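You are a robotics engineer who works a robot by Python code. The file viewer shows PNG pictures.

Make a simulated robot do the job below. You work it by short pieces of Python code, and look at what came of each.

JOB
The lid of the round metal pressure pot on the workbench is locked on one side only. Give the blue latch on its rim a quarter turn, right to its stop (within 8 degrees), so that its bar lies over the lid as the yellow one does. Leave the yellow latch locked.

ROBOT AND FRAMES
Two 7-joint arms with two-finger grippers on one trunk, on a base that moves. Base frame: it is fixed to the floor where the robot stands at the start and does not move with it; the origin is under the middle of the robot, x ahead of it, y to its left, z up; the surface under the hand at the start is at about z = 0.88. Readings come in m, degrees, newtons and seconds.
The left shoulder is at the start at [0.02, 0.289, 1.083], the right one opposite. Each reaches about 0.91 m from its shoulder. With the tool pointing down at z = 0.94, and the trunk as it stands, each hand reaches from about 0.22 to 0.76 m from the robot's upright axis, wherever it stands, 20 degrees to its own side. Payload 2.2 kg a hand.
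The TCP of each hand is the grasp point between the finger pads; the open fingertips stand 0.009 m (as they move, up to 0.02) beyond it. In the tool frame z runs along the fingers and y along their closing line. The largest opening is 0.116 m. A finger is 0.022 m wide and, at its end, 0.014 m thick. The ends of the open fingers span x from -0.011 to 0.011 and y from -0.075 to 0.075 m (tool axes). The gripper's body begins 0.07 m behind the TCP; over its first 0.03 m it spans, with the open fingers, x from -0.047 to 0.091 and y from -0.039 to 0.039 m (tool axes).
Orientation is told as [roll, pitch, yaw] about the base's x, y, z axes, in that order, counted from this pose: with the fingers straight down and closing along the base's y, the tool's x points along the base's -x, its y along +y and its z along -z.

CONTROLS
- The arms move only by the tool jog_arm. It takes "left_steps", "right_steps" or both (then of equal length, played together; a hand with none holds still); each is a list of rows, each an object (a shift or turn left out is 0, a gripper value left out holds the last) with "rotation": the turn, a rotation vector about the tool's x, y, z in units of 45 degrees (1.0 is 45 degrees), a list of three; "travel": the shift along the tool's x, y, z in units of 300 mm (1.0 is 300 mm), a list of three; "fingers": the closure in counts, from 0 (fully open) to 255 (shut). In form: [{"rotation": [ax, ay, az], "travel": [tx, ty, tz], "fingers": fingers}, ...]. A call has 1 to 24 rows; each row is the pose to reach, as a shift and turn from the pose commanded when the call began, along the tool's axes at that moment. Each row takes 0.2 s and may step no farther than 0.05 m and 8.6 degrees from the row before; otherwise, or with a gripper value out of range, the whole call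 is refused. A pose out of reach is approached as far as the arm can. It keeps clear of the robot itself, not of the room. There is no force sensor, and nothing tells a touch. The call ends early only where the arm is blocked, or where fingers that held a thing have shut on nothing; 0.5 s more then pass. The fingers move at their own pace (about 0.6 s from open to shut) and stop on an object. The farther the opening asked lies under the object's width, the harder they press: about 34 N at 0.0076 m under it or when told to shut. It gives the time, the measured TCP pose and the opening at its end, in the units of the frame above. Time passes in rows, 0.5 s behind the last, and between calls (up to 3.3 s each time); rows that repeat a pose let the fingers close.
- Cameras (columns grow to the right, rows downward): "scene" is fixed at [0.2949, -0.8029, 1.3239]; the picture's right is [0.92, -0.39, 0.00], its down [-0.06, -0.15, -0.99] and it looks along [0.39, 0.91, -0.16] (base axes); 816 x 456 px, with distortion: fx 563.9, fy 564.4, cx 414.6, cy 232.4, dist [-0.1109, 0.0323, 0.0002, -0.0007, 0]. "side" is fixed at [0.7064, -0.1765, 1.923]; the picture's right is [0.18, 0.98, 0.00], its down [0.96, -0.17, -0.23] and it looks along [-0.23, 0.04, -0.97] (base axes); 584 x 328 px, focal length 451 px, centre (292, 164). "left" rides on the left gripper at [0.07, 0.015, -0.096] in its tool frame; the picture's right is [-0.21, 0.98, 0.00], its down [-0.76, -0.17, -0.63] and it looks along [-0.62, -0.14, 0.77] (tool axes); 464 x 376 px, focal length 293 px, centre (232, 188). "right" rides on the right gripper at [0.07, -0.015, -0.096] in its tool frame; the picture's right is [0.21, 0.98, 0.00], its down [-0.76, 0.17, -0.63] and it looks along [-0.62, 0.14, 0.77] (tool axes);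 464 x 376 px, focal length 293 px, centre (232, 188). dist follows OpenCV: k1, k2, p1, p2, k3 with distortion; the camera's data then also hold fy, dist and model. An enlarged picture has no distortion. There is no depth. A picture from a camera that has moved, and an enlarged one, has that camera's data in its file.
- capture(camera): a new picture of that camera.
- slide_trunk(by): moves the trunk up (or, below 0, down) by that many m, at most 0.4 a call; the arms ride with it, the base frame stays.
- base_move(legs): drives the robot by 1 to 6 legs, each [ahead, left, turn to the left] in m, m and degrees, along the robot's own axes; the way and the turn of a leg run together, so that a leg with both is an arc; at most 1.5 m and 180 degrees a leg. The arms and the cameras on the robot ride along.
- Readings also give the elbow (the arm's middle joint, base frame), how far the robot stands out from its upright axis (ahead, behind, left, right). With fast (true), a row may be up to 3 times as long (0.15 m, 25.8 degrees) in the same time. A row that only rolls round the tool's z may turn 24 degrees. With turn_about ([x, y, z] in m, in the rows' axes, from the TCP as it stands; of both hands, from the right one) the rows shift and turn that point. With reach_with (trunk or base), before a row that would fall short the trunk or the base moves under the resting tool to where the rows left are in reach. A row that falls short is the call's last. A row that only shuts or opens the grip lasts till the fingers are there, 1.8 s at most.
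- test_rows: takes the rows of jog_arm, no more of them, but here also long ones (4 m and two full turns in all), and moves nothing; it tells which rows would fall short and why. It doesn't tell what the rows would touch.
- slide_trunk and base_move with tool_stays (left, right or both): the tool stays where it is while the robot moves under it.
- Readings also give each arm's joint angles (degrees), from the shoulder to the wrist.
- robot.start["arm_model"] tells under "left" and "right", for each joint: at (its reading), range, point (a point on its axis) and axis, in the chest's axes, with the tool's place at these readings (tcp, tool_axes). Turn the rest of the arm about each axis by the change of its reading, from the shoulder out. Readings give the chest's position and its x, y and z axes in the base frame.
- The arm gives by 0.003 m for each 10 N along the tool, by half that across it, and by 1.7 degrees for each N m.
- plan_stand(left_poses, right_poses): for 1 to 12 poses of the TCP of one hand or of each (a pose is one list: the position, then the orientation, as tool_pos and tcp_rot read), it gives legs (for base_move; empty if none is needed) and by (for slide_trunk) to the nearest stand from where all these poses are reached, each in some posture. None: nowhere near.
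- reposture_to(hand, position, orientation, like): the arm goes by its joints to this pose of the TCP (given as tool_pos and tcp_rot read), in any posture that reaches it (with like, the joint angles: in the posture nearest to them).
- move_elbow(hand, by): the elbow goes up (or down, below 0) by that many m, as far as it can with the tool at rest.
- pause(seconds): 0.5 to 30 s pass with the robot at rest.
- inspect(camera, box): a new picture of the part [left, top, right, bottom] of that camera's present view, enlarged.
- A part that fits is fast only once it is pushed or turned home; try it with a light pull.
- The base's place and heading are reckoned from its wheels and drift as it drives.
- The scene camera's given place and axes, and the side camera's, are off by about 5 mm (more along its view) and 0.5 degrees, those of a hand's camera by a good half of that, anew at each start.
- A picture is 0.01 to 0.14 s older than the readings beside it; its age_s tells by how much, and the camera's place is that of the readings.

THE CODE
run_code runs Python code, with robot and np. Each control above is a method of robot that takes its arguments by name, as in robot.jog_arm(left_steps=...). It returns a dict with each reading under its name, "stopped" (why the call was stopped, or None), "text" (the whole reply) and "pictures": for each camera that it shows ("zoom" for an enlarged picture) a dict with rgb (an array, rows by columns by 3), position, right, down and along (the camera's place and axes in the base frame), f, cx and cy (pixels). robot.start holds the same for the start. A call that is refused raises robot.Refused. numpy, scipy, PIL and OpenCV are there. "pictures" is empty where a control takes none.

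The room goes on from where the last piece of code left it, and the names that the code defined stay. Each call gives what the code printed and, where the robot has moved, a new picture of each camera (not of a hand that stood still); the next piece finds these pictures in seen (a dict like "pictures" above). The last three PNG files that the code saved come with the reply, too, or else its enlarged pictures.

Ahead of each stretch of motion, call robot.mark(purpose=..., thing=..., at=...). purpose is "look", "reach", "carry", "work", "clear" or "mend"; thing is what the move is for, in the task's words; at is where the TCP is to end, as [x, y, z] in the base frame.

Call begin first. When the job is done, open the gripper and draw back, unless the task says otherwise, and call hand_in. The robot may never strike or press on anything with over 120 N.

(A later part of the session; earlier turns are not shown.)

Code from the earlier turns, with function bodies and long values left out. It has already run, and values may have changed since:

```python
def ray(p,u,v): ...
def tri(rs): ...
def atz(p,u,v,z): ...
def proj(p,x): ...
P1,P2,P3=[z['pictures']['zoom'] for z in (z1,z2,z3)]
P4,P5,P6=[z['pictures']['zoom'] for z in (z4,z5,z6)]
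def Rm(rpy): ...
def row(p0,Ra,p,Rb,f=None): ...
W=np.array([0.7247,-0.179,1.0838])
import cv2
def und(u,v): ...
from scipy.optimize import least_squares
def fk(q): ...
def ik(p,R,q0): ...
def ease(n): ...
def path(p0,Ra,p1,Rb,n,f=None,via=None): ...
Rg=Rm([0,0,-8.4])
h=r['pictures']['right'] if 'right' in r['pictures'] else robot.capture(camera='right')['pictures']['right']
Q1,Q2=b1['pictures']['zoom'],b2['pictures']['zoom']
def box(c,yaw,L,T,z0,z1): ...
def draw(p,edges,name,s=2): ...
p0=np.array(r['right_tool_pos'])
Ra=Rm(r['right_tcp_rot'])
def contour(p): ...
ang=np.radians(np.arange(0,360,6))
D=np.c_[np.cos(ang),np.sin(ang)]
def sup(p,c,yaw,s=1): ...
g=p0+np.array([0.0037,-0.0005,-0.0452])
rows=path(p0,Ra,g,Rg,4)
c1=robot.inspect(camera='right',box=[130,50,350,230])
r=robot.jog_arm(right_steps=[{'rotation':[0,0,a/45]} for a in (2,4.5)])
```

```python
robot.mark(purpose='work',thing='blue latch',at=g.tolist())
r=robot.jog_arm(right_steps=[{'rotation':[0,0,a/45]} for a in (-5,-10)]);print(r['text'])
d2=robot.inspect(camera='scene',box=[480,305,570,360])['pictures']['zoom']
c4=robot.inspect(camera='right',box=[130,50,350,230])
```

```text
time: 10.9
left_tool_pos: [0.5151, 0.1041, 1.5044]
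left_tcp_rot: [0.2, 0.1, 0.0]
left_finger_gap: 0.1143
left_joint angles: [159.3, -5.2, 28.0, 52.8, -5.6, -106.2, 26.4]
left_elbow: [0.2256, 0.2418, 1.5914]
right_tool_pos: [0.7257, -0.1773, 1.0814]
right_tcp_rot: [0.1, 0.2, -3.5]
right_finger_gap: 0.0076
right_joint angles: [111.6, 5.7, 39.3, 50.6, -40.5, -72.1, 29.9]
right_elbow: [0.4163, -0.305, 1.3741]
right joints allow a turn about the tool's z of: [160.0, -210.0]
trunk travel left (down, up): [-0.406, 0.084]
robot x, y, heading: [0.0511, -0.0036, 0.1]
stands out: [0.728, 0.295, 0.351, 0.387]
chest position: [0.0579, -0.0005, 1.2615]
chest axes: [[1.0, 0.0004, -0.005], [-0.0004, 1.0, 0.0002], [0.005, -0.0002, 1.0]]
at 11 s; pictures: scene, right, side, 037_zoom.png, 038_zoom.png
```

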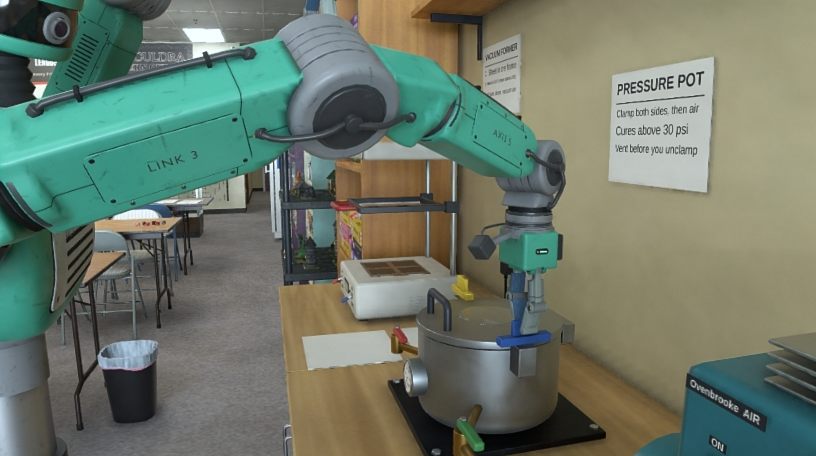

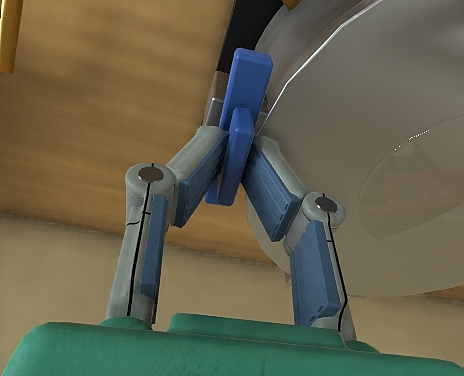

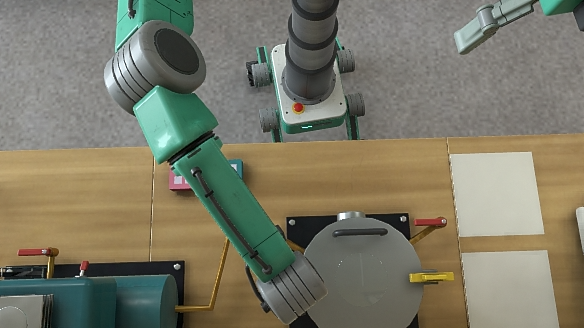

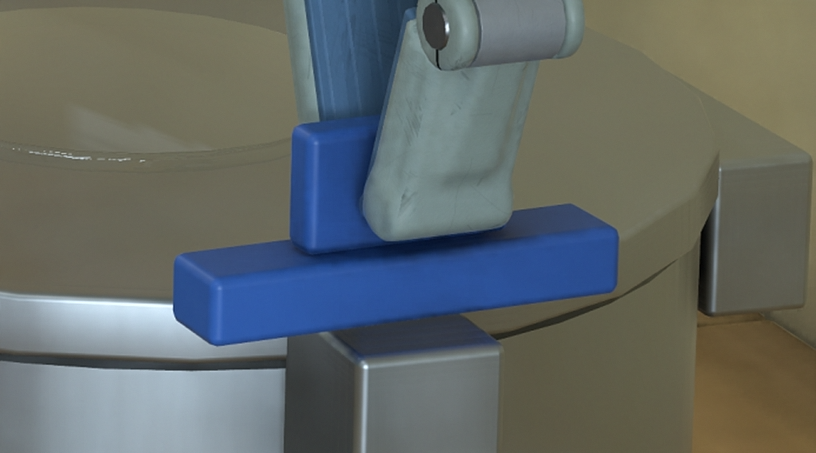

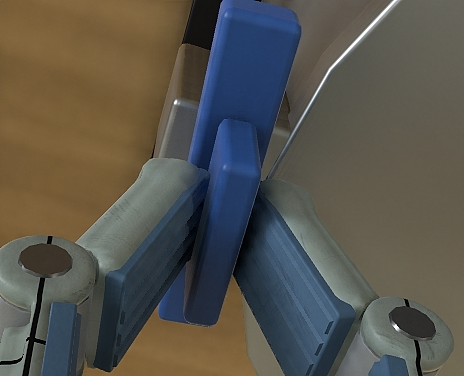

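```python
robot.mark(purpose='work',thing='blue latch',at=g.tolist())
r=robot.jog_arm(right_steps=[{'rotation':[0,0,-a/45]} for a in (6,14.5,23,31.5,40,48.5,57,65.5,73,79.5,84,86.5)],turn_about=[0.001,0,0]);print(r['text'])
d3=robot.inspect(camera='scene',box=[445,270,585,365])['pictures']['zoom']
c5=robot.inspect(camera='right',box=[130,50,350,230])
```

```text
time: 13.5
left_tool_pos: [0.5152, 0.1044, 1.5044]
left_tcp_rot: [0.2, 0.1, 0.0]
left_finger_gap: 0.1143
left_joint angles: [159.2, -5.2, 28.0, 52.6, -5.6, -106.4, 26.4]
left_elbow: [0.2276, 0.24, 1.5916]
right_tool_pos: [0.7267, -0.1769, 1.0825]
right_tcp_rot: [0.0, 0.2, 82.1]
right_finger_gap: 0.0076
right_joint angles: [108.3, 9.1, 50.5, 50.8, -52.2, -75.9, -51.7]
right_elbow: [0.4214, -0.3214, 1.357]
right joints allow a turn about the tool's z of: [250.0, -120.0]
trunk travel left (down, up): [-0.406, 0.084]
robot x, y, heading: [0.0511, -0.0036, 0.1]
stands out: [0.728, 0.295, 0.351, 0.407]
chest position: [0.0574, 0.0003, 1.2623]
chest axes: [[1.0, 0.0005, -0.005], [-0.0005, 1.0, 0.0001], [0.005, -0.0001, 1.0]]
at 14 s; pictures: scene, right, side, 041_zoom.png, 042_zoom.png
```

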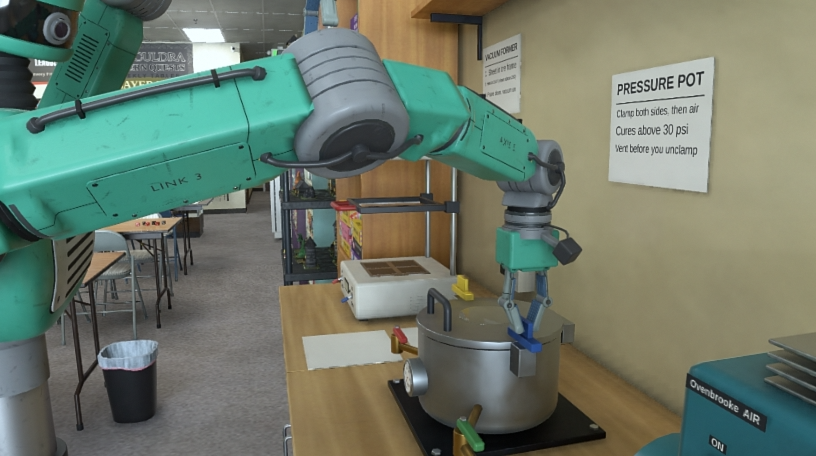

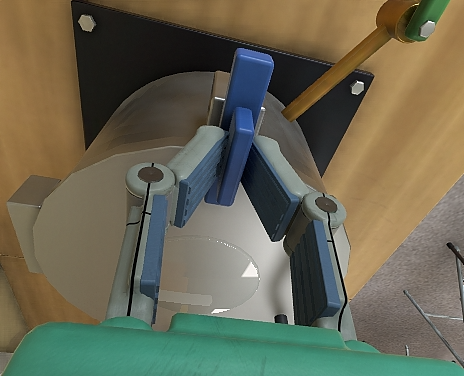

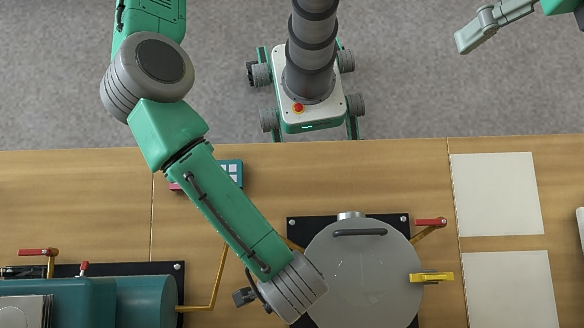

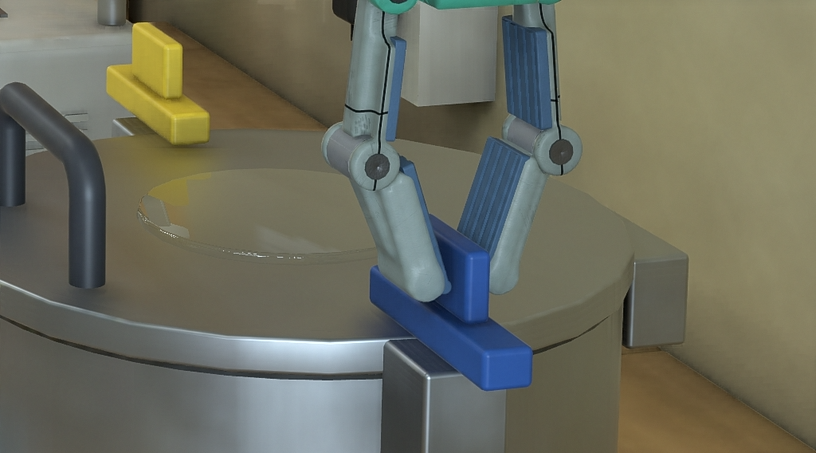

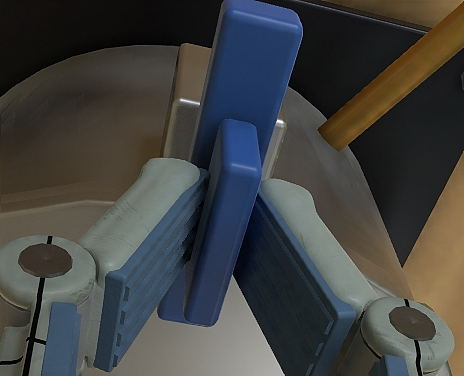

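```python
p0=np.array(r['right_tool_pos']);Ra=Rm(r['right_tcp_rot'])
end=np.array([0.63,-0.23,1.22])
robot.mark(purpose='clear',thing='blue latch',at=end.tolist())
rows=[{'fingers':150}]+path(p0,Ra,end,Ra,8,via=[p0[0],p0[1],1.19])
for x in rows[3:]:x['fingers']=0
t=robot.test_rows(right_steps=rows)['text'];print(t)
if 'every row' in t:
    r=robot.jog_arm(right_steps=rows);print(r['text'])
    f1=robot.inspect(camera='side',box=[260,215,470,328])['pictures']['zoom']
    f2=robot.inspect(camera='scene',box=[445,270,585,365])['pictures']['zoom']
```

```text
every row is in reach
time: 17.0
left_tool_pos: [0.5137, 0.1043, 1.5059]
left_tcp_rot: [0.2, 0.1, 0.0]
left_finger_gap: 0.1143
left_joint angles: [159.1, -5.2, 27.9, 52.6, -5.6, -106.4, 26.3]
left_elbow: [0.2241, 0.2403, 1.5907]
right_tool_pos: [0.6296, -0.2324, 1.2207]
right_tcp_rot: [0.0, 0.1, 83.2]
right_finger_gap: 0.1145
right_joint angles: [129.9, 24.6, 50.7, 78.9, -50.9, -80.6, -44.9]
right_elbow: [0.3437, -0.4194, 1.4684]
right joints allow a turn about the tool's z of: [260.0, -130.0]
trunk travel left (down, up): [-0.406, 0.084]
robot x, y, heading: [0.0511, -0.0036, 0.1]
stands out: [0.655, 0.296, 0.349, 0.505]
chest position: [0.056, -0.0005, 1.262]
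chest axes: [[1.0, 0.0004, -0.0041], [-0.0004, 1.0, 0.0013], [0.0041, -0.0013, 1.0]]
at 17 s; pictures: scene, right, side, 046_zoom.png, 047_zoom.png
```

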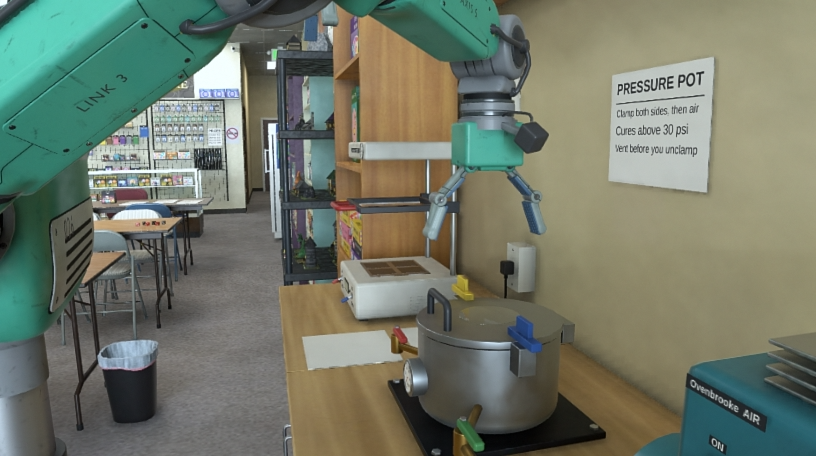

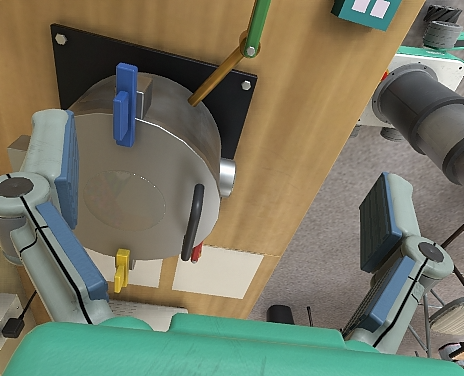

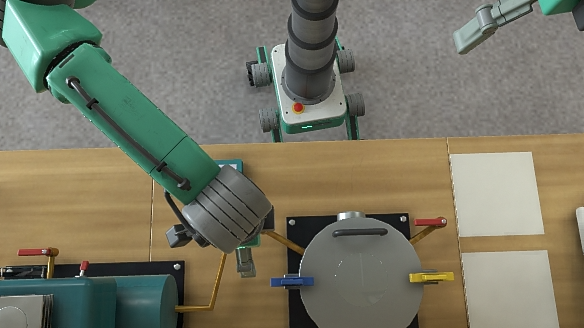

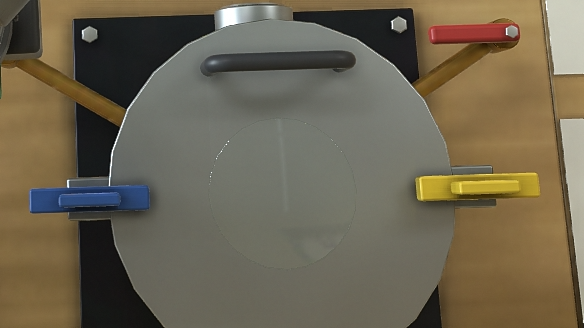

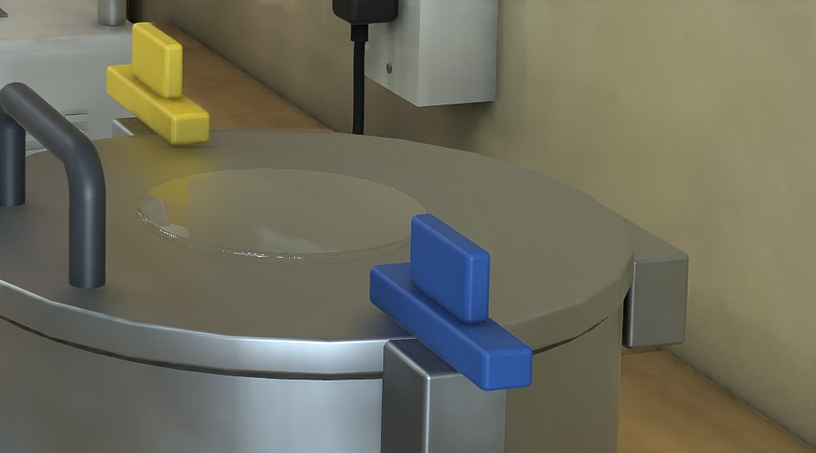

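```python
im=f1['rgb'].astype(int)
for n,m in dict(blue=(im[...,2]-im[...,0]>45),yellow=(im[...,1]-im[...,2]>85)&(im[...,0]-im[...,1]<45)).items():
    k,l,st,_=cv2.connectedComponentsWithStats(m.astype(np.uint8));k=1+st[1:,4].argmax()
    X=np.array([atz(f1,u,v,1.061)[:2] for v,u in np.argwhere(l==k)]);w,V=np.linalg.eigh(np.cov(X.T))
    print(n,X.mean(0),np.degrees(np.arctan2(V[1,1],V[0,1]))%180)
```

```text
blue [ 0.72389373 -0.17994737] 81.92405827312136
yellow [0.76172997 0.07653744] 82.24575183152248
at 17 s; pictures: none, as the robot has not moved
```

Request:
hand_in()

```text
Handed in.
```

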